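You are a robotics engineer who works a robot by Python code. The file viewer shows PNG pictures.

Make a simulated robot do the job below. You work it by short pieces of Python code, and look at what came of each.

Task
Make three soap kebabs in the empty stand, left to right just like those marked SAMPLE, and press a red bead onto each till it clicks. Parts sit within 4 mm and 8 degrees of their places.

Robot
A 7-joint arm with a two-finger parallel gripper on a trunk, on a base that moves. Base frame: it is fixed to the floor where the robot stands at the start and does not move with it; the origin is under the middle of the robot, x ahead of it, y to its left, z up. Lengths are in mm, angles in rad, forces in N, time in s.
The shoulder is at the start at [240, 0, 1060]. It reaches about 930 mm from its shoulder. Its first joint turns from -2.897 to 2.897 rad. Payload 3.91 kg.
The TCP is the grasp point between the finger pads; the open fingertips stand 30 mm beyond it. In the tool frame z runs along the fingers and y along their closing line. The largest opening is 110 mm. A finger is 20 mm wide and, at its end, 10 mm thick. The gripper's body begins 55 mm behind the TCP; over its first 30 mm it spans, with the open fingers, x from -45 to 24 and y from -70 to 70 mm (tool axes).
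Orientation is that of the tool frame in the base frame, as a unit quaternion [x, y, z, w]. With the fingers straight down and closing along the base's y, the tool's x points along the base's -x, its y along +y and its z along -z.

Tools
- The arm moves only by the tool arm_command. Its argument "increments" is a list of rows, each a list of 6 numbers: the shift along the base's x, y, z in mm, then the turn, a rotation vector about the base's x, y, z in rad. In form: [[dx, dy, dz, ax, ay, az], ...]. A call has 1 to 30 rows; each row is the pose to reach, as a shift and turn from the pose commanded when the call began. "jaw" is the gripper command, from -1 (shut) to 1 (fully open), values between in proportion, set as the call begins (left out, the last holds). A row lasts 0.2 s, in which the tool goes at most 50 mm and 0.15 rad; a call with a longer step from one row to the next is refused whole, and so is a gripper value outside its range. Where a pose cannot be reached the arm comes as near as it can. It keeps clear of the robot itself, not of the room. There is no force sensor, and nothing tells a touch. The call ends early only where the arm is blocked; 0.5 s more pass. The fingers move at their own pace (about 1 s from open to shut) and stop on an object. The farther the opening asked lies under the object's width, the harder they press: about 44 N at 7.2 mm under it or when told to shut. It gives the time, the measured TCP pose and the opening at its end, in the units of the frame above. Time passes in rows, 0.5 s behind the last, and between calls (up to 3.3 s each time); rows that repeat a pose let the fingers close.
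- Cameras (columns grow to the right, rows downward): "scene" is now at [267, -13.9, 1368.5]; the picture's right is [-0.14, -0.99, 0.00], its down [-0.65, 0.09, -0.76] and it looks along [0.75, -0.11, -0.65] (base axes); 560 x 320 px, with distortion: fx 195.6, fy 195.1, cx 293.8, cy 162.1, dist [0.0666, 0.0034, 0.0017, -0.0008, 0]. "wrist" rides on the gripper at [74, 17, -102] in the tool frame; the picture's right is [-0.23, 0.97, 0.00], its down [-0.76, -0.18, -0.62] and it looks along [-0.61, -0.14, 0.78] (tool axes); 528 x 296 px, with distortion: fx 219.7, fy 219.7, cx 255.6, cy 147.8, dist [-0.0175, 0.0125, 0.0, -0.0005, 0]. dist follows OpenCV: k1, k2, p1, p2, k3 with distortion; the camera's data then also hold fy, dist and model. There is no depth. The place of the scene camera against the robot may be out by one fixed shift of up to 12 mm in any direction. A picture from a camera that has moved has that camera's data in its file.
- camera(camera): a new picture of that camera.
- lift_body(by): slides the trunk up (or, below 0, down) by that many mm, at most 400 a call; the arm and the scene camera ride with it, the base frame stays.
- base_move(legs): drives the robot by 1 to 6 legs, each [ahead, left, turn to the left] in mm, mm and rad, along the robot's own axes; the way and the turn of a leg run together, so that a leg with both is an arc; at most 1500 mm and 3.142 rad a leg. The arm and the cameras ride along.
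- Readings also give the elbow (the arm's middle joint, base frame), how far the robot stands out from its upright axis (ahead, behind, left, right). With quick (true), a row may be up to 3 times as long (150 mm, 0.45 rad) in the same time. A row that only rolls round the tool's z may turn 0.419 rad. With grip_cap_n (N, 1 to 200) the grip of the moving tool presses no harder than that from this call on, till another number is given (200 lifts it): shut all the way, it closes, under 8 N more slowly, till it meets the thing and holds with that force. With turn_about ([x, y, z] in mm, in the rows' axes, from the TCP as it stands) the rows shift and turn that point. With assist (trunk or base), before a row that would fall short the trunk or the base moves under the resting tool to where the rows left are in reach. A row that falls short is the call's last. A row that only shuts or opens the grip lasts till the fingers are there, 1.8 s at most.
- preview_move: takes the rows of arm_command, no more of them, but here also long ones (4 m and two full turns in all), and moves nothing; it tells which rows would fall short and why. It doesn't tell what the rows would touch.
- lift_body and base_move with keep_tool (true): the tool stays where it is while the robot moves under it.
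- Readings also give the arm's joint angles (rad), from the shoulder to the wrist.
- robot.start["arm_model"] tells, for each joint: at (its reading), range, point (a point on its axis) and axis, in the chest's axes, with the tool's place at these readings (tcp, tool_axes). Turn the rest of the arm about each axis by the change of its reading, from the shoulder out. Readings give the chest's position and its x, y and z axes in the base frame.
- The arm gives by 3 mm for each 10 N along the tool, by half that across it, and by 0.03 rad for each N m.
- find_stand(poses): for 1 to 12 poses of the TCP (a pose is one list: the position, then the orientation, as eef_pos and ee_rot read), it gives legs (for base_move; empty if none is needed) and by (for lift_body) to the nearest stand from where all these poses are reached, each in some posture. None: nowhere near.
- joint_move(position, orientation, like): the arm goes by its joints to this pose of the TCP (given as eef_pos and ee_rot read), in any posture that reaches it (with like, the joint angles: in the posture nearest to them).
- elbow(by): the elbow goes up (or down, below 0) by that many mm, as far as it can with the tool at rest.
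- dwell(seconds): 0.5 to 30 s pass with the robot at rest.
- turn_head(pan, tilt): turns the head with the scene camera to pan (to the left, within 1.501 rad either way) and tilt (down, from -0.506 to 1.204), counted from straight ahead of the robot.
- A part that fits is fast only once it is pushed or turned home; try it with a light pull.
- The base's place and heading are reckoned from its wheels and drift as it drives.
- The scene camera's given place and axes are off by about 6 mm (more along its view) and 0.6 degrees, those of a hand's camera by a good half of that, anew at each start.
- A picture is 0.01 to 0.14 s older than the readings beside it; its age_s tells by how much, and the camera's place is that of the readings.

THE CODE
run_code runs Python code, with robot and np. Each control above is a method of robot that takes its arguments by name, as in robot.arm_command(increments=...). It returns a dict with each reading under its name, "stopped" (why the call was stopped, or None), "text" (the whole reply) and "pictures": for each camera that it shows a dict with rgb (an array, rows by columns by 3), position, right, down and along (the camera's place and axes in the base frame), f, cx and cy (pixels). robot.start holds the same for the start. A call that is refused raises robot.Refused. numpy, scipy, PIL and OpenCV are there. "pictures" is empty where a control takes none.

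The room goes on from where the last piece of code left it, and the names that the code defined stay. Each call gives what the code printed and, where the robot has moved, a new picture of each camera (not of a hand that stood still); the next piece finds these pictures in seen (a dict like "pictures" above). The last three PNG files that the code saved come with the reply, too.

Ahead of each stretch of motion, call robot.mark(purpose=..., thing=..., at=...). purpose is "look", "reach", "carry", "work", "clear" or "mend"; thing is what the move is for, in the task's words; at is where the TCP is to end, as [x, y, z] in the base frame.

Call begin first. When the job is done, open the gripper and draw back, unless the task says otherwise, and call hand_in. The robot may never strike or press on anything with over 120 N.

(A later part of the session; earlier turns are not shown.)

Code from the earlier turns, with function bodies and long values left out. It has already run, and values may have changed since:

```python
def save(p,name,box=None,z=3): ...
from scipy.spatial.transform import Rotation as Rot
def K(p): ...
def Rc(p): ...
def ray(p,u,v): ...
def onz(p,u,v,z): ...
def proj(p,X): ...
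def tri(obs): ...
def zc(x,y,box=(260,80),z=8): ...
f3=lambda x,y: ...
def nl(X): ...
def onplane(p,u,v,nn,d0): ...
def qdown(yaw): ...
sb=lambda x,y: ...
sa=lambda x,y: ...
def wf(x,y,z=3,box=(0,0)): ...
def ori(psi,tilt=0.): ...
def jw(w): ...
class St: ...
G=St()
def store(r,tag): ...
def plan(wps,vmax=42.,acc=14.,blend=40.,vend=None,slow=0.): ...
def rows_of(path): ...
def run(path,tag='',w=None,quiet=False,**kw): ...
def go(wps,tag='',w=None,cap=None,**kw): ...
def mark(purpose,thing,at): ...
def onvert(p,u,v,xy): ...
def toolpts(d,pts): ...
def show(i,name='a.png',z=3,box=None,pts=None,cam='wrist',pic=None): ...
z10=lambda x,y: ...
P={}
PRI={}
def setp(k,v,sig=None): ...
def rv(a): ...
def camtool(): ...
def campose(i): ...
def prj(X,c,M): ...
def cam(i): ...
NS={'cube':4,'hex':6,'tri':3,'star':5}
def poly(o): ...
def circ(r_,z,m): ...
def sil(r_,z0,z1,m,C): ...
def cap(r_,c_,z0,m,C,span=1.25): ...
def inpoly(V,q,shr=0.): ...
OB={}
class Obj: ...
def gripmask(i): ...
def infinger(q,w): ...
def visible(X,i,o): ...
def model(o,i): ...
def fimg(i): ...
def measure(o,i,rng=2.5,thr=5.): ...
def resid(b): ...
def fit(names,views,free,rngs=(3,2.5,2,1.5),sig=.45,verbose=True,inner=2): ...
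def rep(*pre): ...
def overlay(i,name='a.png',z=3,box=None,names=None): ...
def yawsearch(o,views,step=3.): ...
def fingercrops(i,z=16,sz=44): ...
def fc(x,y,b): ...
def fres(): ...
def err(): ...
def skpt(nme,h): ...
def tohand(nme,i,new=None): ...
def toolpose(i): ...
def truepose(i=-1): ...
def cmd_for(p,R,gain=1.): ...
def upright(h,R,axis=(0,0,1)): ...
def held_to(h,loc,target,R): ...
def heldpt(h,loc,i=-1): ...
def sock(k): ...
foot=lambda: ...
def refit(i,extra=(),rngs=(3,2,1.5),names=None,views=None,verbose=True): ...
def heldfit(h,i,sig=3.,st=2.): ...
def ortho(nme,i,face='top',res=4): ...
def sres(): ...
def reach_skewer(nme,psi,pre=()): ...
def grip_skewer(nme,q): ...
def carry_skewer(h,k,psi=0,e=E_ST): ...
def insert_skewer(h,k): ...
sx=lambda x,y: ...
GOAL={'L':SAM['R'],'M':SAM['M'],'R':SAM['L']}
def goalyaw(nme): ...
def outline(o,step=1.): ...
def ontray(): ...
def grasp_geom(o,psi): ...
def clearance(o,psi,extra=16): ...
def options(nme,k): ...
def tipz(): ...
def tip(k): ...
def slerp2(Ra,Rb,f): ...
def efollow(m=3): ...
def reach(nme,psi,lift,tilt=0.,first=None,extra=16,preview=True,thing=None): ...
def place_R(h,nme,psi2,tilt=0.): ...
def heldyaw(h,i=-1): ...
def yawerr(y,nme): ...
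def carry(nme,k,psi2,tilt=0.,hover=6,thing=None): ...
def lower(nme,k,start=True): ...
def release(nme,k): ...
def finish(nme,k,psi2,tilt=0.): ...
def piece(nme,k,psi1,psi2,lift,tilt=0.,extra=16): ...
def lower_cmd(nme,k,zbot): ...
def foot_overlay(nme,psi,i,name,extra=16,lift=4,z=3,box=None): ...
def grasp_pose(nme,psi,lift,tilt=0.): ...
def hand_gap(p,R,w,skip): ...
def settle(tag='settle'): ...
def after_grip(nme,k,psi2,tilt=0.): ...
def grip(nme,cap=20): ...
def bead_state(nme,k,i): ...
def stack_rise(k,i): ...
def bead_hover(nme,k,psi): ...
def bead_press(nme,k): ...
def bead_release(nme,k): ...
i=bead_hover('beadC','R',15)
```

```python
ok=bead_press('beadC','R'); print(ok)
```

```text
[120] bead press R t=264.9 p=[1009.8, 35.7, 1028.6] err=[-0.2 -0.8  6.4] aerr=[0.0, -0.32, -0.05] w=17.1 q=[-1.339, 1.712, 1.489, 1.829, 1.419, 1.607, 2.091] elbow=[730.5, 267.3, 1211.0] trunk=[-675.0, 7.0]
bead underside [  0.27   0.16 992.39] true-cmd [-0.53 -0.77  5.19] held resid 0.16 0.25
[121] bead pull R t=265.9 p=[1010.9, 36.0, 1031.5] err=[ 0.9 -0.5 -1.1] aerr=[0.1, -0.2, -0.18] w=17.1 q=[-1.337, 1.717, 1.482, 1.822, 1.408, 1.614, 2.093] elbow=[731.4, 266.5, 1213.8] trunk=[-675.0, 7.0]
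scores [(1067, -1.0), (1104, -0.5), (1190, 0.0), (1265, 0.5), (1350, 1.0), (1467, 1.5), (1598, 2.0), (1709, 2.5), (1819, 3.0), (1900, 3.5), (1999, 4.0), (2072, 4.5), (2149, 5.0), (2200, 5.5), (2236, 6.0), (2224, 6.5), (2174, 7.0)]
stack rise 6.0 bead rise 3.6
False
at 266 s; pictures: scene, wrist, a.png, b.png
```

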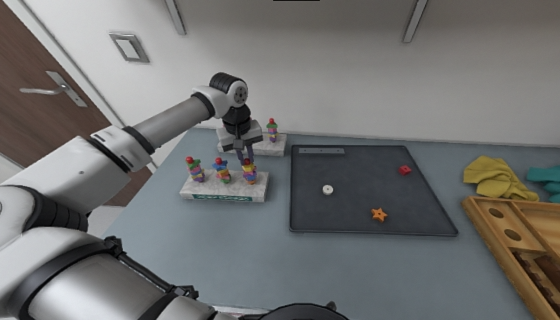

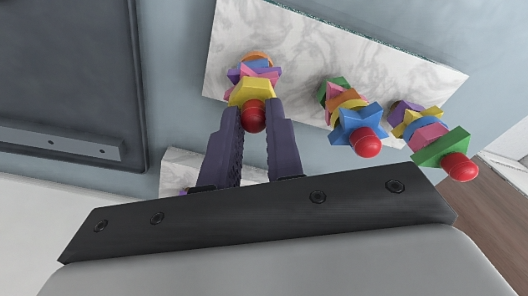

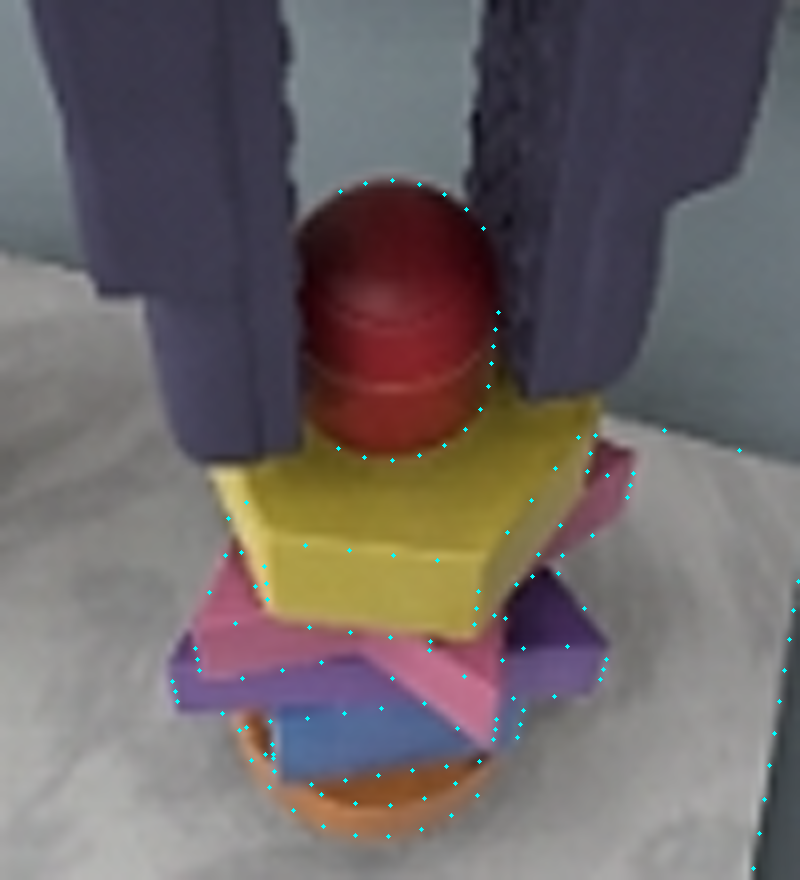

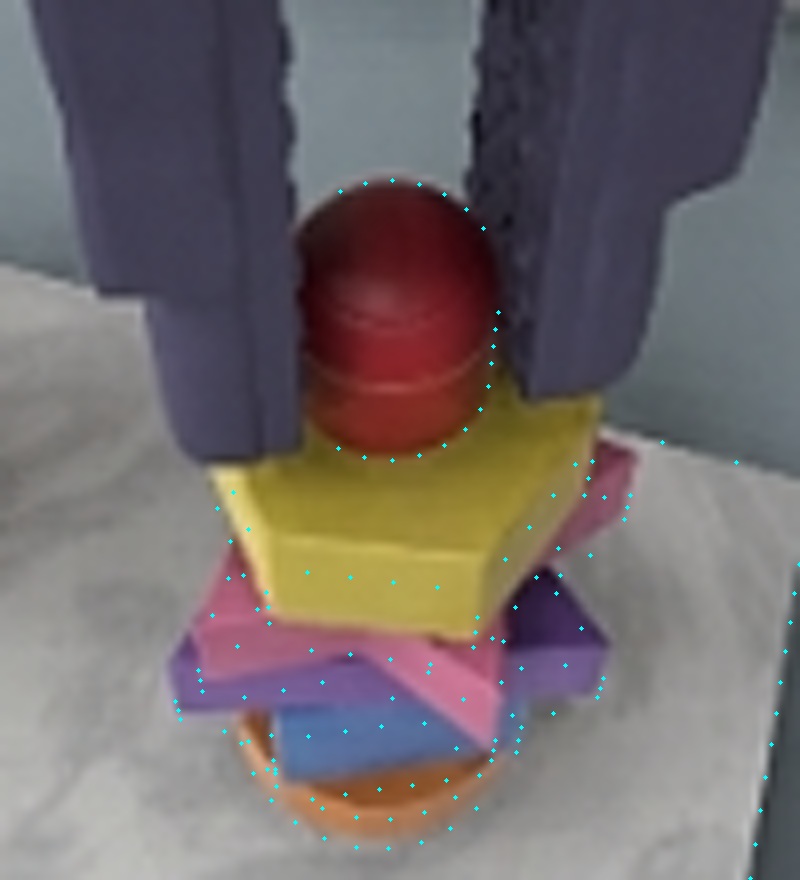

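```python
import cv2
def wimg(i):
    d=G.log[i]
    for k in d:
        pass
    return d
print(G.log[120].keys())
print(heldpt('beadC@h',(0,0,0),120), heldpt('beadC@h',(0,0,0),121), tip('R'))
```

```text
dict_keys(['tag', 'p', 'R', 'w', 'cp', 'cR', 'q', 'wrist', 'scene', 'Rm', 'pm', 'F', 'M'])
[1008.65   35.85  992.39] [1009.51   35.92  995.95] [1008.39   35.68 1005.5 ]
at 266 s; pictures: none, as the robot has not moved
```

```python
def patch(i,box): return cv2.cvtColor(show(i,None,z=1,box=box),cv2.COLOR_RGB2GRAY).astype(np.float32)
for nm,box in [('yellow hex',(252,200,298,222)),('bottom soaps',(250,222,296,243)),('neighbour kebab',(140,135,205,205))]:
    a,b=patch(120,box),patch(121,box)
    W=np.eye(2,3,dtype=np.float32)
    cc,W=cv2.findTransformECC(a,b,W,cv2.MOTION_TRANSLATION,(3,100,1e-6),None,1)
    print(nm,W[:,2].round(2),round(cc,3))
# what a stack left behind would have moved in the picture
for z in (990.5,915):
    pt=np.array([[*(tip('R')[:2]-[14,0]),z]])
    print(z,np.round(proj(G.log[121]['wrist'],pt)-proj(G.log[120]['wrist'],pt),2))
```

```text
yellow hex [0.13 0.  ] 0.992
bottom soaps [ 0.18 -0.07] 0.953
neighbour kebab [1.03 3.12] 0.97
990.5 [[-2.43 -3.39]]
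915 [[-1.77 -1.36]]
at 266 s; pictures: none, as the robot has not moved
```

```python
i=bead_release('beadC','R')
overlay(i,'a.png',z=4,box=(60,100,360,296))
```

```text
[122] seat R t=266.8 p=[1009.2, 35.4, 1027.9] err=[ 0.4 -0.9  0.2] aerr=[-0.01, -0.21, -0.18] w=17.1 q=[-1.339, 1.714, 1.487, 1.829, 1.415, 1.609, 2.091] elbow=[731.5, 267.3, 1210.0] trunk=[-675.0, 7.0]
bead underside [ -0.01   0.32 992.58] true-cmd [ 0.41 -0.41 -0.06] held resid 0.17 0.26
[123] open beadC t=267.6 p=[1008.5, 36.4, 1025.6] err=[-0.3  0.1 -2.1] aerr=[-0.03, -0.1, -0.18] w=34.5 q=[-1.34, 1.712, 1.489, 1.831, 1.417, 1.607, 2.089] elbow=[729.6, 266.9, 1210.3] trunk=[-675.0, 7.0]
blocks 22 pts 600 med|r| 0.263 rms 0.43
scores [(2386, -1.0), (2493, -0.5), (2550, 0.0), (2583, 0.5), (2564, 1.0), (2486, 1.5), (2359, 2.0), (2232, 2.5), (2086, 3.0), (1934, 3.5), (1797, 4.0), (1617, 4.5), (1478, 5.0), (1386, 5.5), (1306, 6.0), (1297, 6.5), (1251, 7.0)]
bead rests [  0.13  -0.04 992.4 ] stack rise 0.5
at 268 s; pictures: scene, wrist, a.png
```

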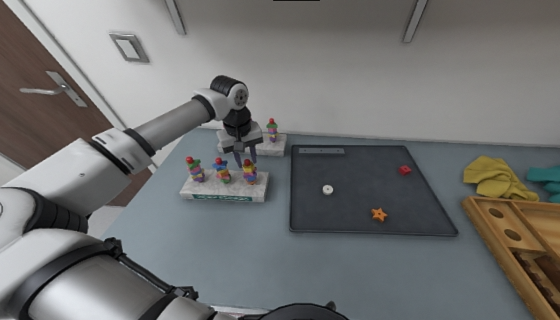

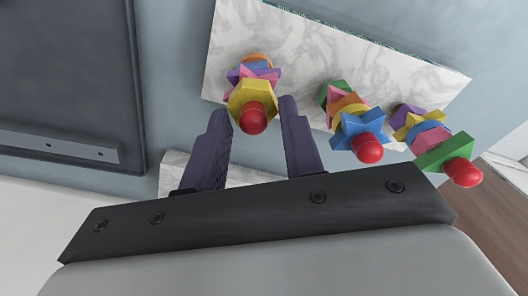

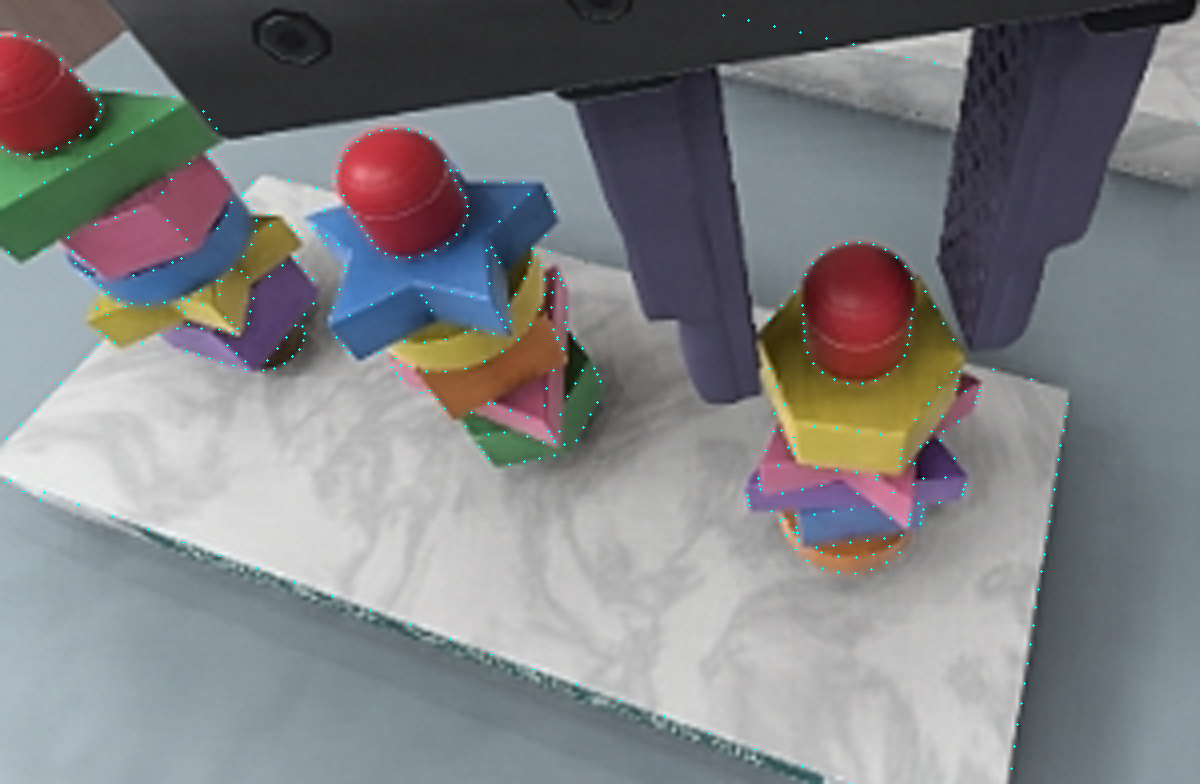

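```python
def predict(p,R,i=-1):
    d=G.log[i]; w=dict(d['wrist']); Rt=Rot.from_quat(G.last['ee_rot']); pt=np.array(G.last['eef_pos'])
    D=R*Rt.inv()
    w['position']=p+D.apply(np.array(w['position'])-pt)
    for k in ('right','down','along'): w[k]=D.apply(np.array(w[k]))
    return w
for p,psi,tl in [((930,120,1055),0,30),((900,120,1060),-5,35),((920,150,1050),-10,35),((900,100,1050),5,40)]:
    w=predict(np.array(p,float),ori(psi,tl))
    pts=np.array([[*tip(k)[:2],z] for k in 'LMR' for z in (905,1012)])
    uv=proj(w,pts); print(p,psi,tl,np.round(w['position']),np.round([527,295]-uv).tolist())
    path=plan([(G.p+[0,0,40],None),(np.array(p,float),ori(psi,tl))],blend=[12],vmax=35,acc=14)
    print(len(path),robot.preview_move(increments=rows_of(path[:30]))['text'][:200])
print([(j,G.log[j]['tag']) for j in range(0,30)])
```

```text
(930, 120, 1055) 0 30 [ 815.  136. 1107.] [[199.0, 237.0], [176.0, 163.0], [267.0, 234.0], [255.0, 157.0], [340.0, 230.0], [340.0, 150.0]]
8 every row is in reach
(900, 120, 1060) -5 35 [ 783.  147. 1102.] [[192.0, 245.0], [171.0, 172.0], [258.0, 237.0], [245.0, 163.0], [325.0, 229.0], [319.0, 153.0]]
9 every row is in reach
(920, 150, 1050) -10 35 [ 805.  187. 1092.] [[204.0, 247.0], [183.0, 168.0], [275.0, 235.0], [263.0, 156.0], [343.0, 222.0], [340.0, 144.0]]
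10 every row is in reach
(900, 100, 1050) 5 40 [ 777.  106. 1081.] [[198.0, 244.0], [180.0, 170.0], [261.0, 242.0], [247.0, 164.0], [332.0, 241.0], [324.0, 157.0]]
9 every row is in reach
[(0, 'start'), (1, 'way in'), (2, 'pre skewer1'), (3, 'at skewer1'), (4, 'grip skewer1'), (5, 'carry skewer1 a'), (6, 'carry skewer1 b'), (7, 'above socket L'), (8, 'insert L'), (9, 'press L'), (10, 'pull L'), (11, 'seat L'), (12, 'open L'), (13, 'peek'), (14, 'at sk2'), (15, 'grip sk2'), (16, 'above socket M'), (17, 'insert M'), (18, 'open M'), (19, 'at sk3'), (20, 'grip sk3'), (21, 'above socket R'), (22, 'insert R'), (23, 'open R'), (24, 'at purple cube'), (25, 'grip purple cube'), (26, 'hover purple cube'), (27, 'thread purple cube'), (28, 'lower purple cube'), (29, 'open purple cube')]
at 268 s; pictures: scene, wrist
```

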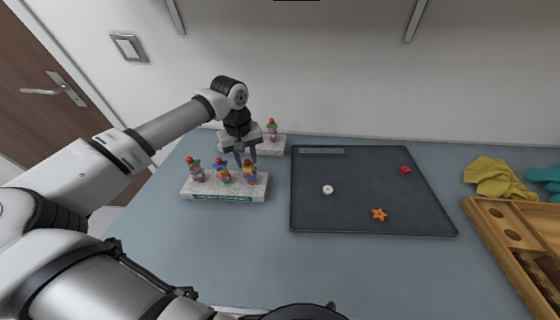

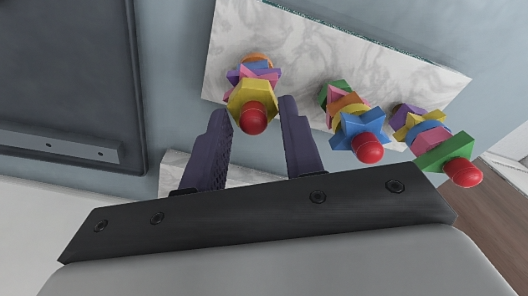

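```python
show(0,'a.png',z=8,box=(170,105,300,215),cam='scene')
show(13,'b.png',z=2.5)
show(1,'c.png',z=2.5)
```

```text
at 268 s; pictures: a.png, b.png, c.png
```

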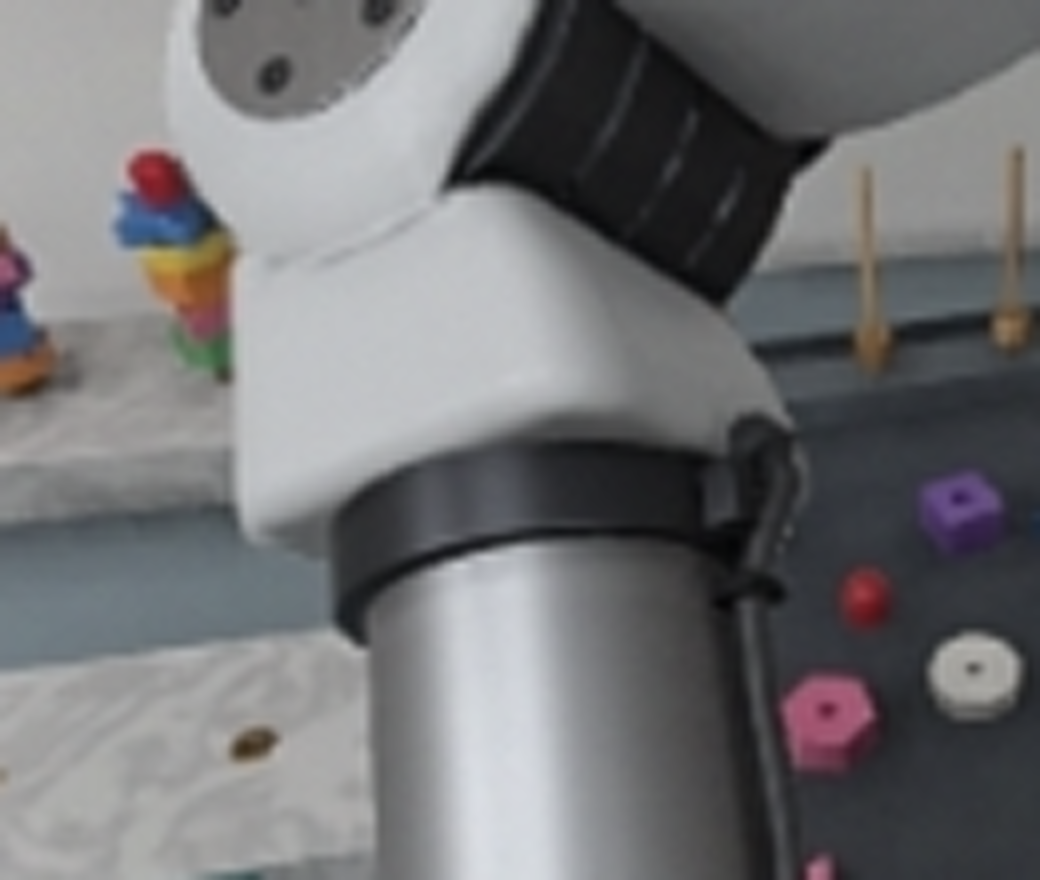

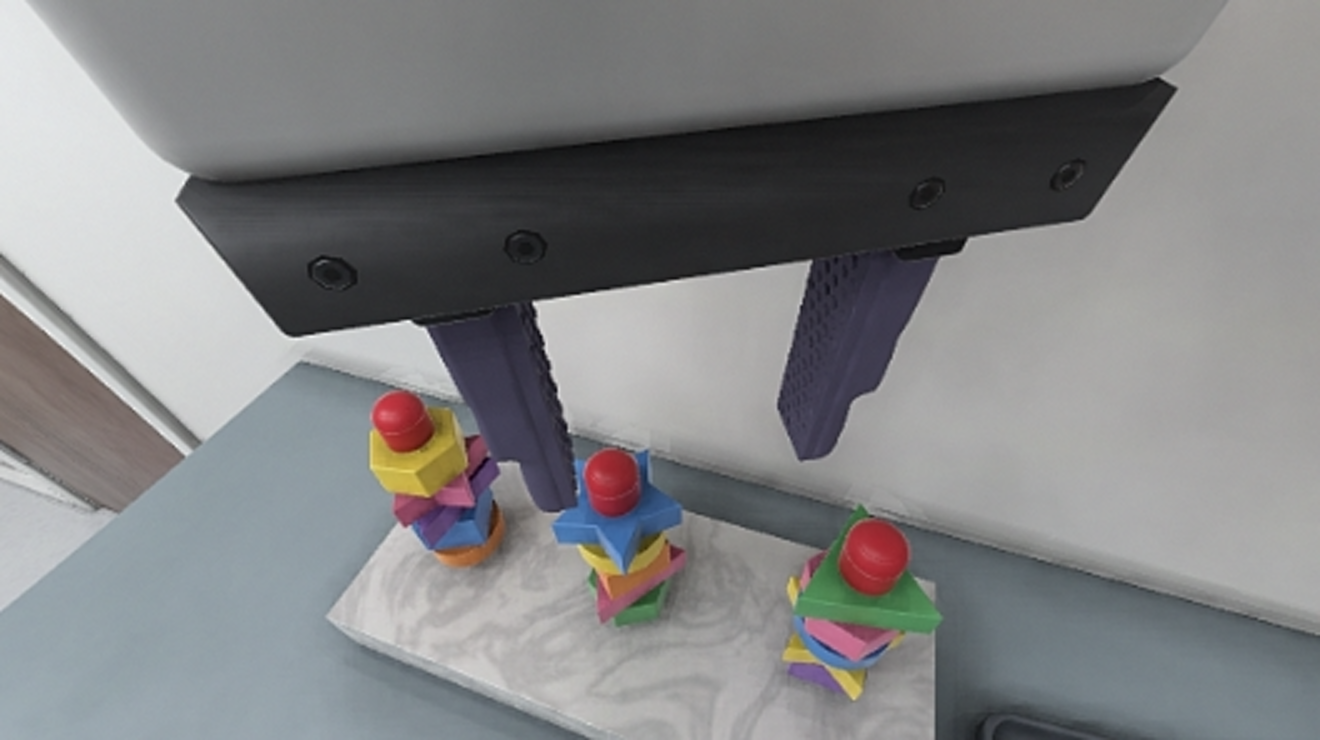

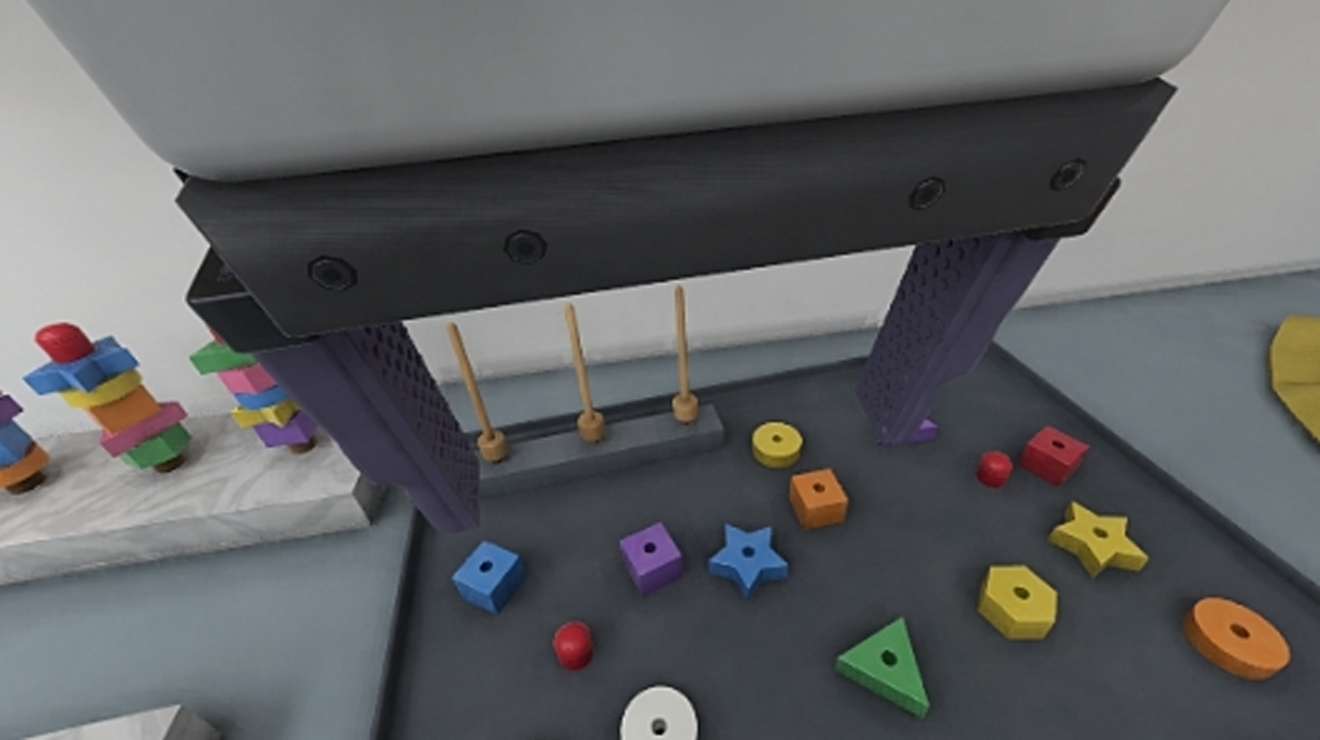

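```python
p=np.array([895.,120,1062]); R=ori(-5,35)
mark("clear","soap kebabs",p)
i=go([(G.p+[0,0,42],None),(p,R)],'draw back',w=110,blend=[12],vmax=35,acc=14)
show(i,'a.png',z=5,box=(140,100,380,280))
show(i,'b.png',z=8,box=(170,105,300,215),cam='scene')
```

```text
[124] draw back t=269.9 p=[896.3, 118.1, 1059.5] err=[ 1.3 -1.9 -2.5] aerr=[-0.01, 0.05, 0.07] w=109.6 q=[-2.039, 1.532, 1.309, 2.461, 1.758, 1.274, 2.48] elbow=[492.9, 337.1, 1153.5] trunk=[-675.0, 7.0]
at 270 s; pictures: scene, wrist, a.png, b.png
```

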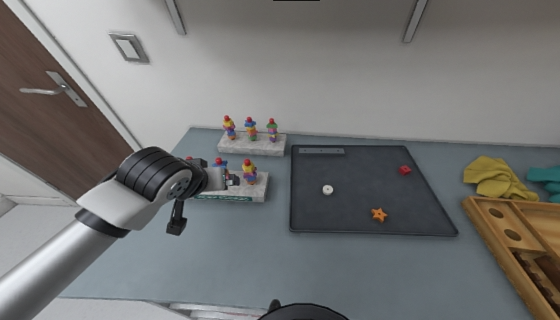

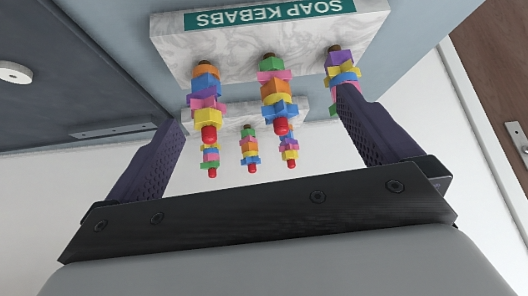

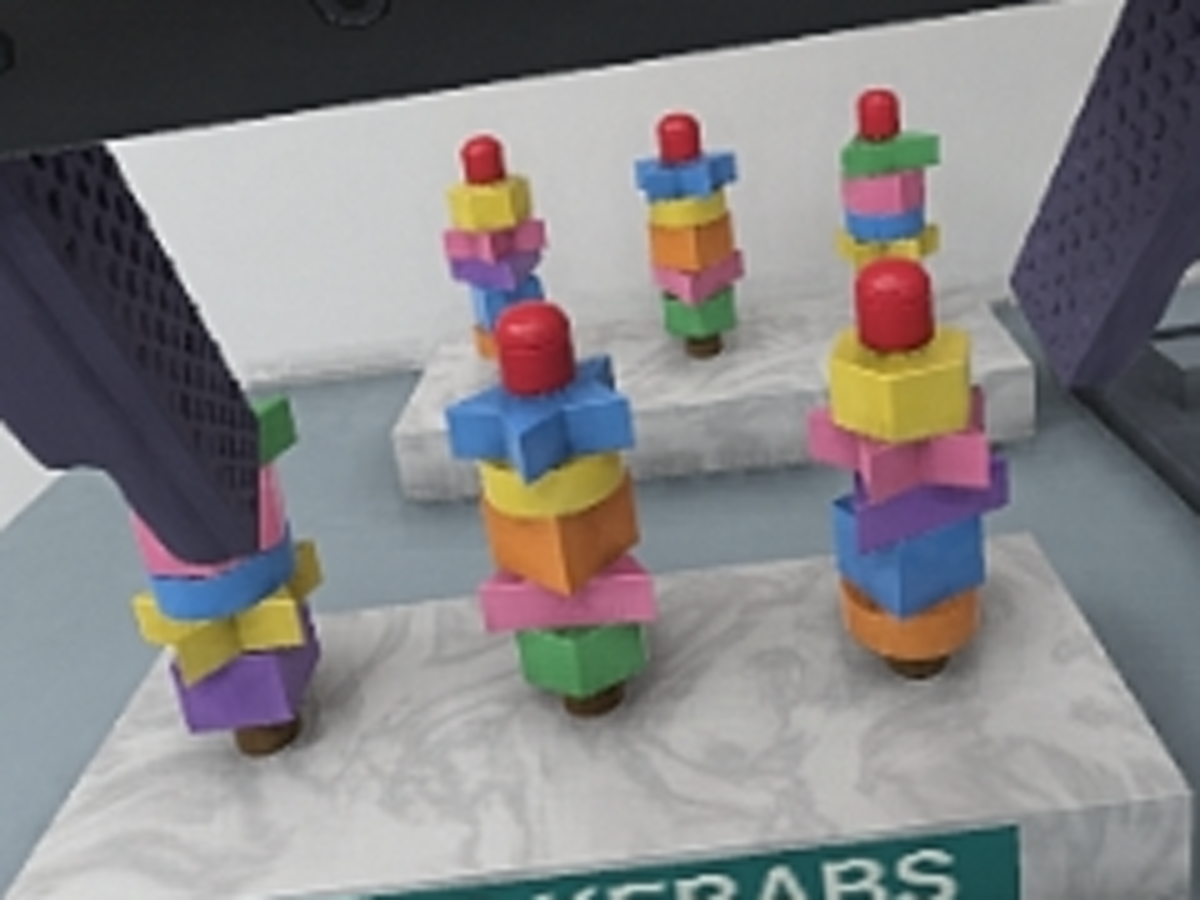

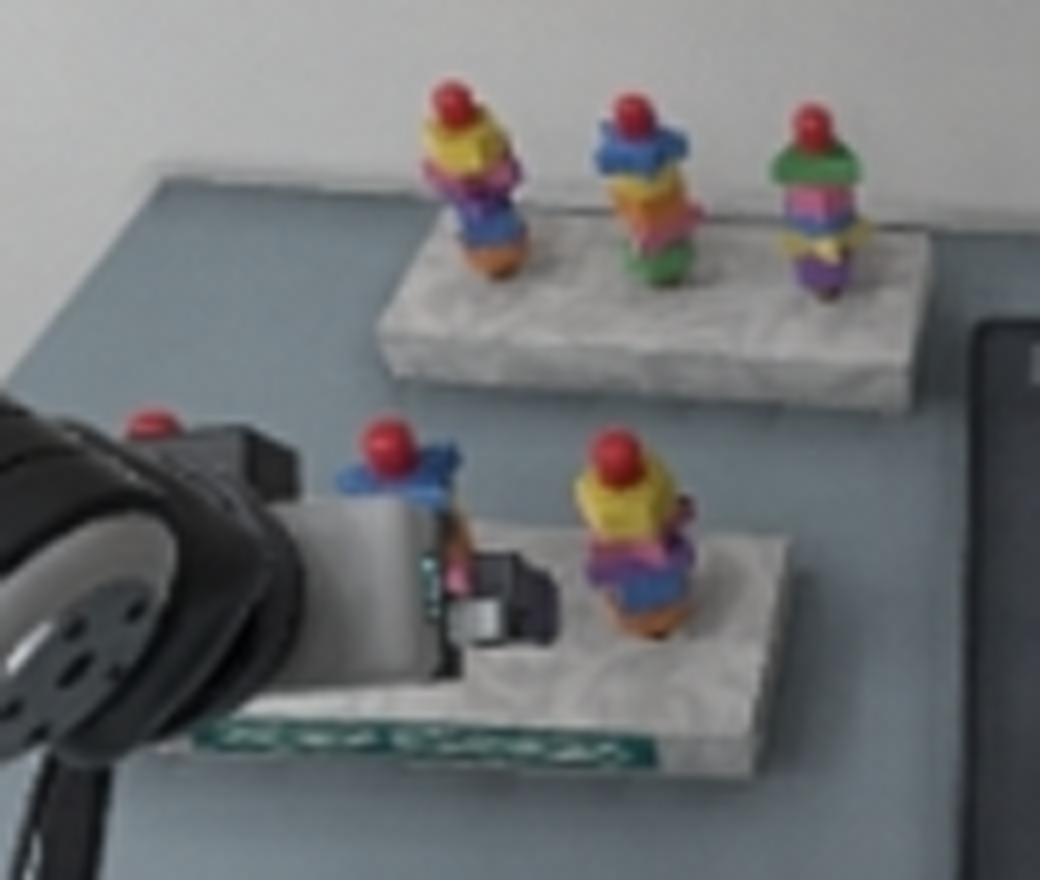

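```python
print(GOAL)
for k in 'LMR':
    for n in G.stack[k]:
        o=OB['K '+n]; print(k,n,o.views,np.round(o.pose()[0]-[*tip(k)[:2],0],1),round(P['K '+n+'.yaw'],1), round(yawerr(P['K '+n+'.yaw'],n),1) if o.kind in NS else '', [PRI.get('K '+n+'.'+a) for a in ('x','z','yaw')])
```

```text
{'L': ['purple cube', 'yellow star', 'blue disc', 'pink hex', 'green tri'], 'M': ['green hex', 'pink tri', 'orange cube', 'yellow disc', 'blue star'], 'R': ['orange disc', 'blue cube', 'purple tri', 'pink star', 'yellow hex']}
L purple cube [29, 9999] [  0.9   0.4 910.7] 120.4 0.3 [(1053.348715434192, 0.7), (910.4500162068841, 0.6), (119.7676445132157, 60.0)]
L yellow star [34, 9999] [  0.2  -0.4 932.5] 82.1 -0.0 [(1053.348715434192, 0.7), (932.4500162068841, 0.6), (82.06414837694037, 60.0)]
L blue disc [39, 9999] [  1.   -0.3 946.7] 9.9  [(1053.6251896212668, 0.7), (946.4793358930766, 0.6), (9.859567949928701, 60.0)]
L pink hex [44, 9999] [  0.4  -0.7 958.6] 59.8 -1.0 [(1053.6251896212668, 0.7), (958.4793358930766, 0.6), (60.84981725445674, 60.0)]
L green tri [49, 9999] [ -0.1  -0.5 976.5] 55.1 -0.1 [(1053.6251896212668, 0.7), (976.4793358930766, 0.6), (55.132474245068146, 60.0)]
M green hex [79, 9999] [  0.8  -1.  910.9] -16.4 -1.1 [(1031.1831064267844, 0.7), (910.4793358930766, 0.6), (-15.655157825345139, 60.0)]
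M pink tri [84, 9999] [  0.3  -0.3 928.5] 100.7 0.3 [(1031.1831064267844, 0.7), (928.4793358930766, 0.6), (100.55960614430172, 60.0)]
M orange cube [90, 9999] [  0.    0.1 942.4] -10.1 -0.4 [(1031.1831064267844, 0.7), (942.4793358930766, 0.6), (-9.610674641577095, 60.0)]
M yellow disc [96, 9999] [ -0.6   0.  964.6] -0.0  [(1031.1831064267844, 0.7), (964.4793358930766, 0.6), (-0.030229689323143842, 60.0)]
M blue star [101, 9999] [ -0.3  -0.1 976.3] 13.3 0.1 [(1031.1831064267844, 0.7), (976.4793358930766, 0.6), (13.327352645425252, 60.0)]
R orange disc [54, 9999] [  0.8   0.4 910.7] 0.1  [(1008.3850952806994, 0.7), (910.4793358930766, 0.6), (0.06059150210378065, 60.0)]
R blue cube [59, 9999] [  0.3   0.1 922.8] 54.8 -0.5 [(1008.3850952806994, 0.7), (922.4793358930766, 0.6), (55.58926882597234, 60.0)]
R purple tri [64, 9999] [ -0.4   0.  944.4] 125.1 -0.0 [(1008.3850952806994, 0.7), (944.4793358930766, 0.6), (125.13217204784269, 60.0)]
R pink star [69, 9999] [ -0.3  -0.6 958.6] -11.2 -0.0 [(1008.3850952806994, 0.7), (958.4793358930766, 0.6), (-11.12290473948153, 60.0)]
R yellow hex [74, 9999] [ -0.5  -0.4 972.6] 85.1 0.0 [(1008.3850952806994, 0.7), (972.4793358930766, 0.6), (85.37737396866602, 60.0)]
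at 270 s; pictures: none, as the robot has not moved
```

```python
i=124
refit(i,rngs=(6,4,2.5,1.5))
print([(j,G.log[j]['tag']) for j in range(105,125)])
first={'L':110,'M':116,'R':123}
bd={'L':'beadA','M':'beadB','R':'beadC'}
for k in 'LMR':
    vs=[j for j in range(first[k],125) if not any(t in G.log[j]['tag'] for t in ('at bead','grip bead'))]
    nm=['K '+n for n in G.stack[k]]+['K '+bd[k]]
    for n in nm:
        for a in 'xyz':
            if f'{n}.{a}' in PRI: PRI[f'{n}.{a}']=(PRI[f'{n}.{a}'][0],2.0)
    fit(nm,vs,lambda key:key.startswith(tuple(n+'.' for n in nm)),rngs=(3,2,1.5),verbose=True)
    for n in nm:
        o=OB[n]; print(k,n,np.round(o.pose()[0]-[*tip(k)[:2],0],1), round(yawerr(P[n+'.yaw'],n[2:]),1) if o.kind in NS else '')
print({n:np.round(o.pose()[0][2],1) for n,o in OB.items() if n.startswith('S ')})
overlay(i,'a.png',z=5,box=(140,100,380,280))
overlay(123,'b.png',z=5,box=(30,100,230,230))
```

```text
blocks 42 pts 1232 med|r| 0.223 rms 0.438
[(105, 'bead down L'), (106, 'bead press L'), (107, 'bead pull L'), (108, 'seat L'), (109, 'open beadA'), (110, 'at beadB'), (111, 'grip beadB'), (112, 'hover beadB'), (113, 'bead press M'), (114, 'bead pull M'), (115, 'seat M'), (116, 'open beadB'), (117, 'at beadC'), (118, 'grip beadC'), (119, 'hover beadC'), (120, 'bead press R'), (121, 'bead pull R'), (122, 'seat R'), (123, 'open beadC'), (124, 'draw back')]
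blocks 65 pts 1486 med|r| 0.166 rms 0.337
L K purple cube [  0.6   0.7 911. ] 0.6
L K yellow star [  0.4   0.8 932.8] 0.1
L K blue disc [  0.8   0.5 946.8] 
L K pink hex [  0.8  -0.1 958.8] 0.1
L K green tri [ -0.1  -0.3 976.1] -0.3
L K beadA [ -0.2  -0.1 993.6] 
blocks 42 pts 1095 med|r| 0.175 rms 0.375
M K green hex [  0.7  -1.1 911.1] -1.2
M K pink tri [  0.2  -1.  929. ] 0.4
M K orange cube [ -0.4  -0.1 942.9] 0.9
M K yellow disc [ -0.5  -0.2 964.9] 
M K blue star [ -0.4  -0.4 976.4] -0.0
M K beadB [  0.3  -0.6 992.6] 
blocks 12 pts 295 med|r| 0.181 rms 0.345
R K orange disc [  0.7   0.4 911.1] 
R K blue cube [  0.6   0.  922.9] 1.0
R K purple tri [ -0.6  -0.  944.6] -0.5
R K pink star [ -0.1  -0.8 958.9] -0.1
R K yellow hex [ -0.4  -0.9 972.9] 0.4
R K beadC [  0.4  -0.3 992.2] 
{'S purple cube': np.float64(912.0), 'S yellow star': np.float64(933.8), 'S blue disc': np.float64(947.7), 'S pink hex': np.float64(959.7), 'S green tri': np.float64(977.6), 'S beadR': np.float64(993.1), 'S green hex': np.float64(912.0), 'S pink tri': np.float64(929.9), 'S orange cube': np.float64(943.9), 'S yellow disc': np.float64(965.8), 'S blue star': np.float64(977.9), 'S beadM': np.float64(993.1), 'S orange disc': np.float64(912.0), 'S blue cube': np.float64(924.0), 'S purple tri': np.float64(945.9), 'S pink star': np.float64(960.0), 'S yellow hex': np.float64(973.8), 'S beadL': np.float64(993.1)}
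at 270 s; pictures: a.png, b.png
```

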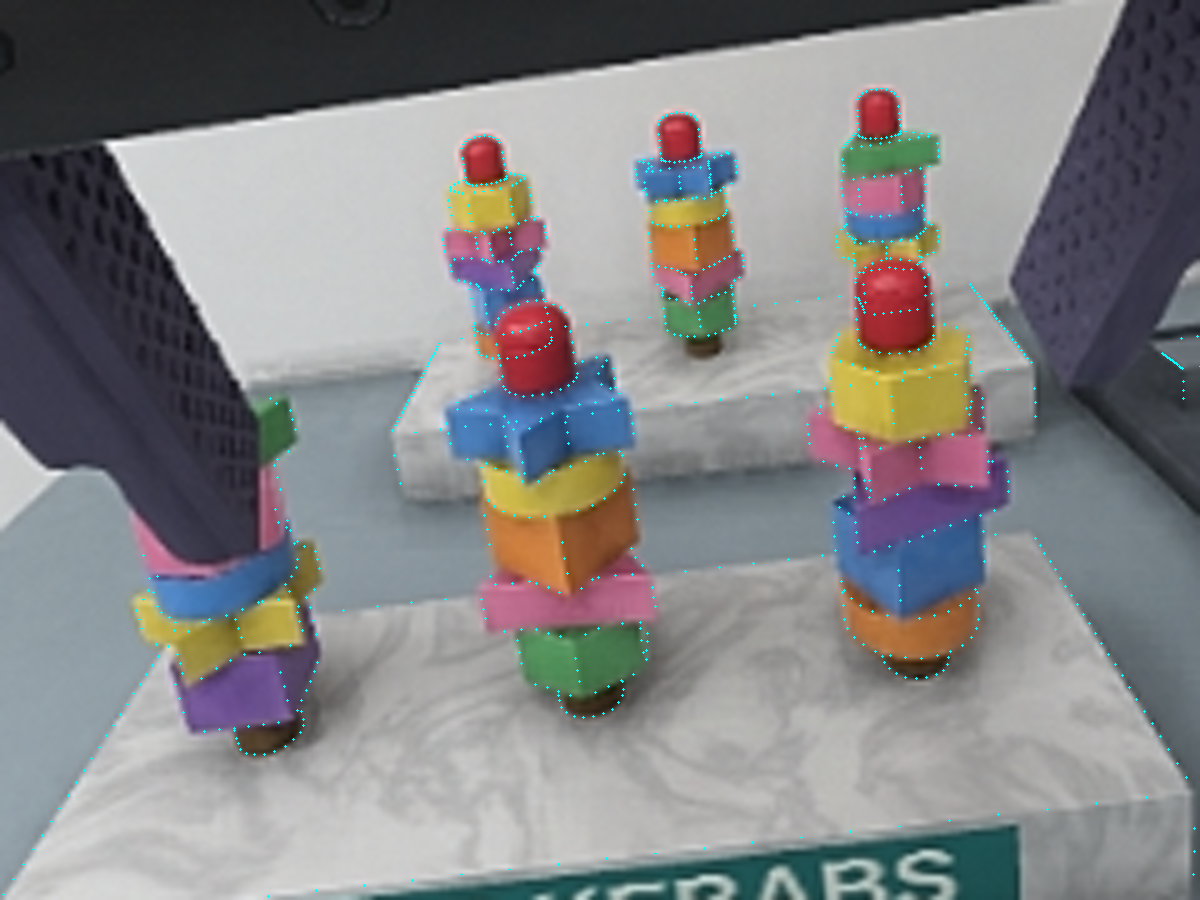

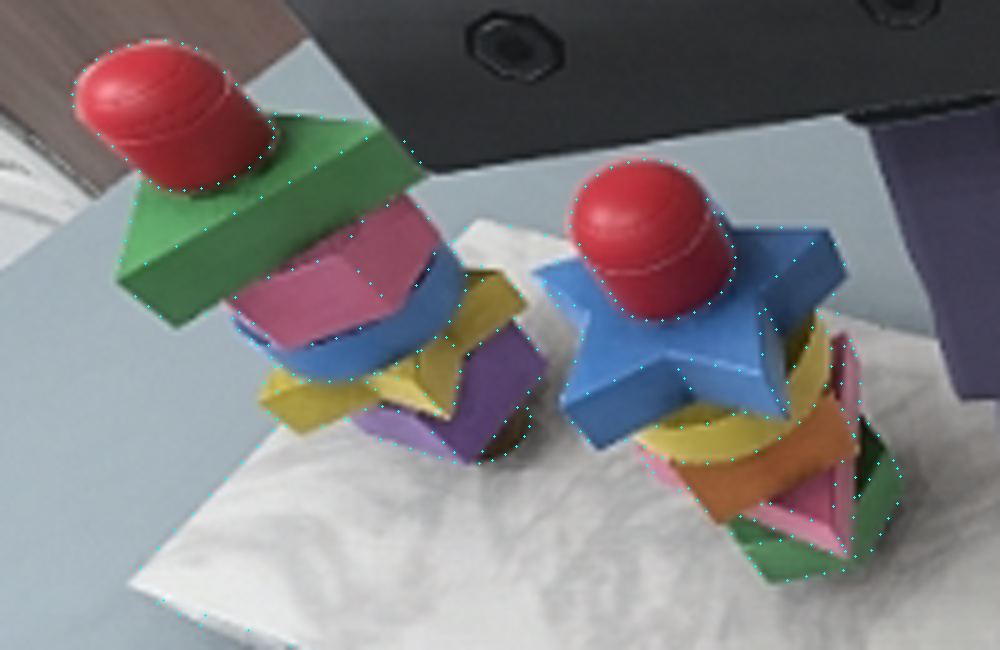

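Request:
hand_in()

```text
Handed in.
```

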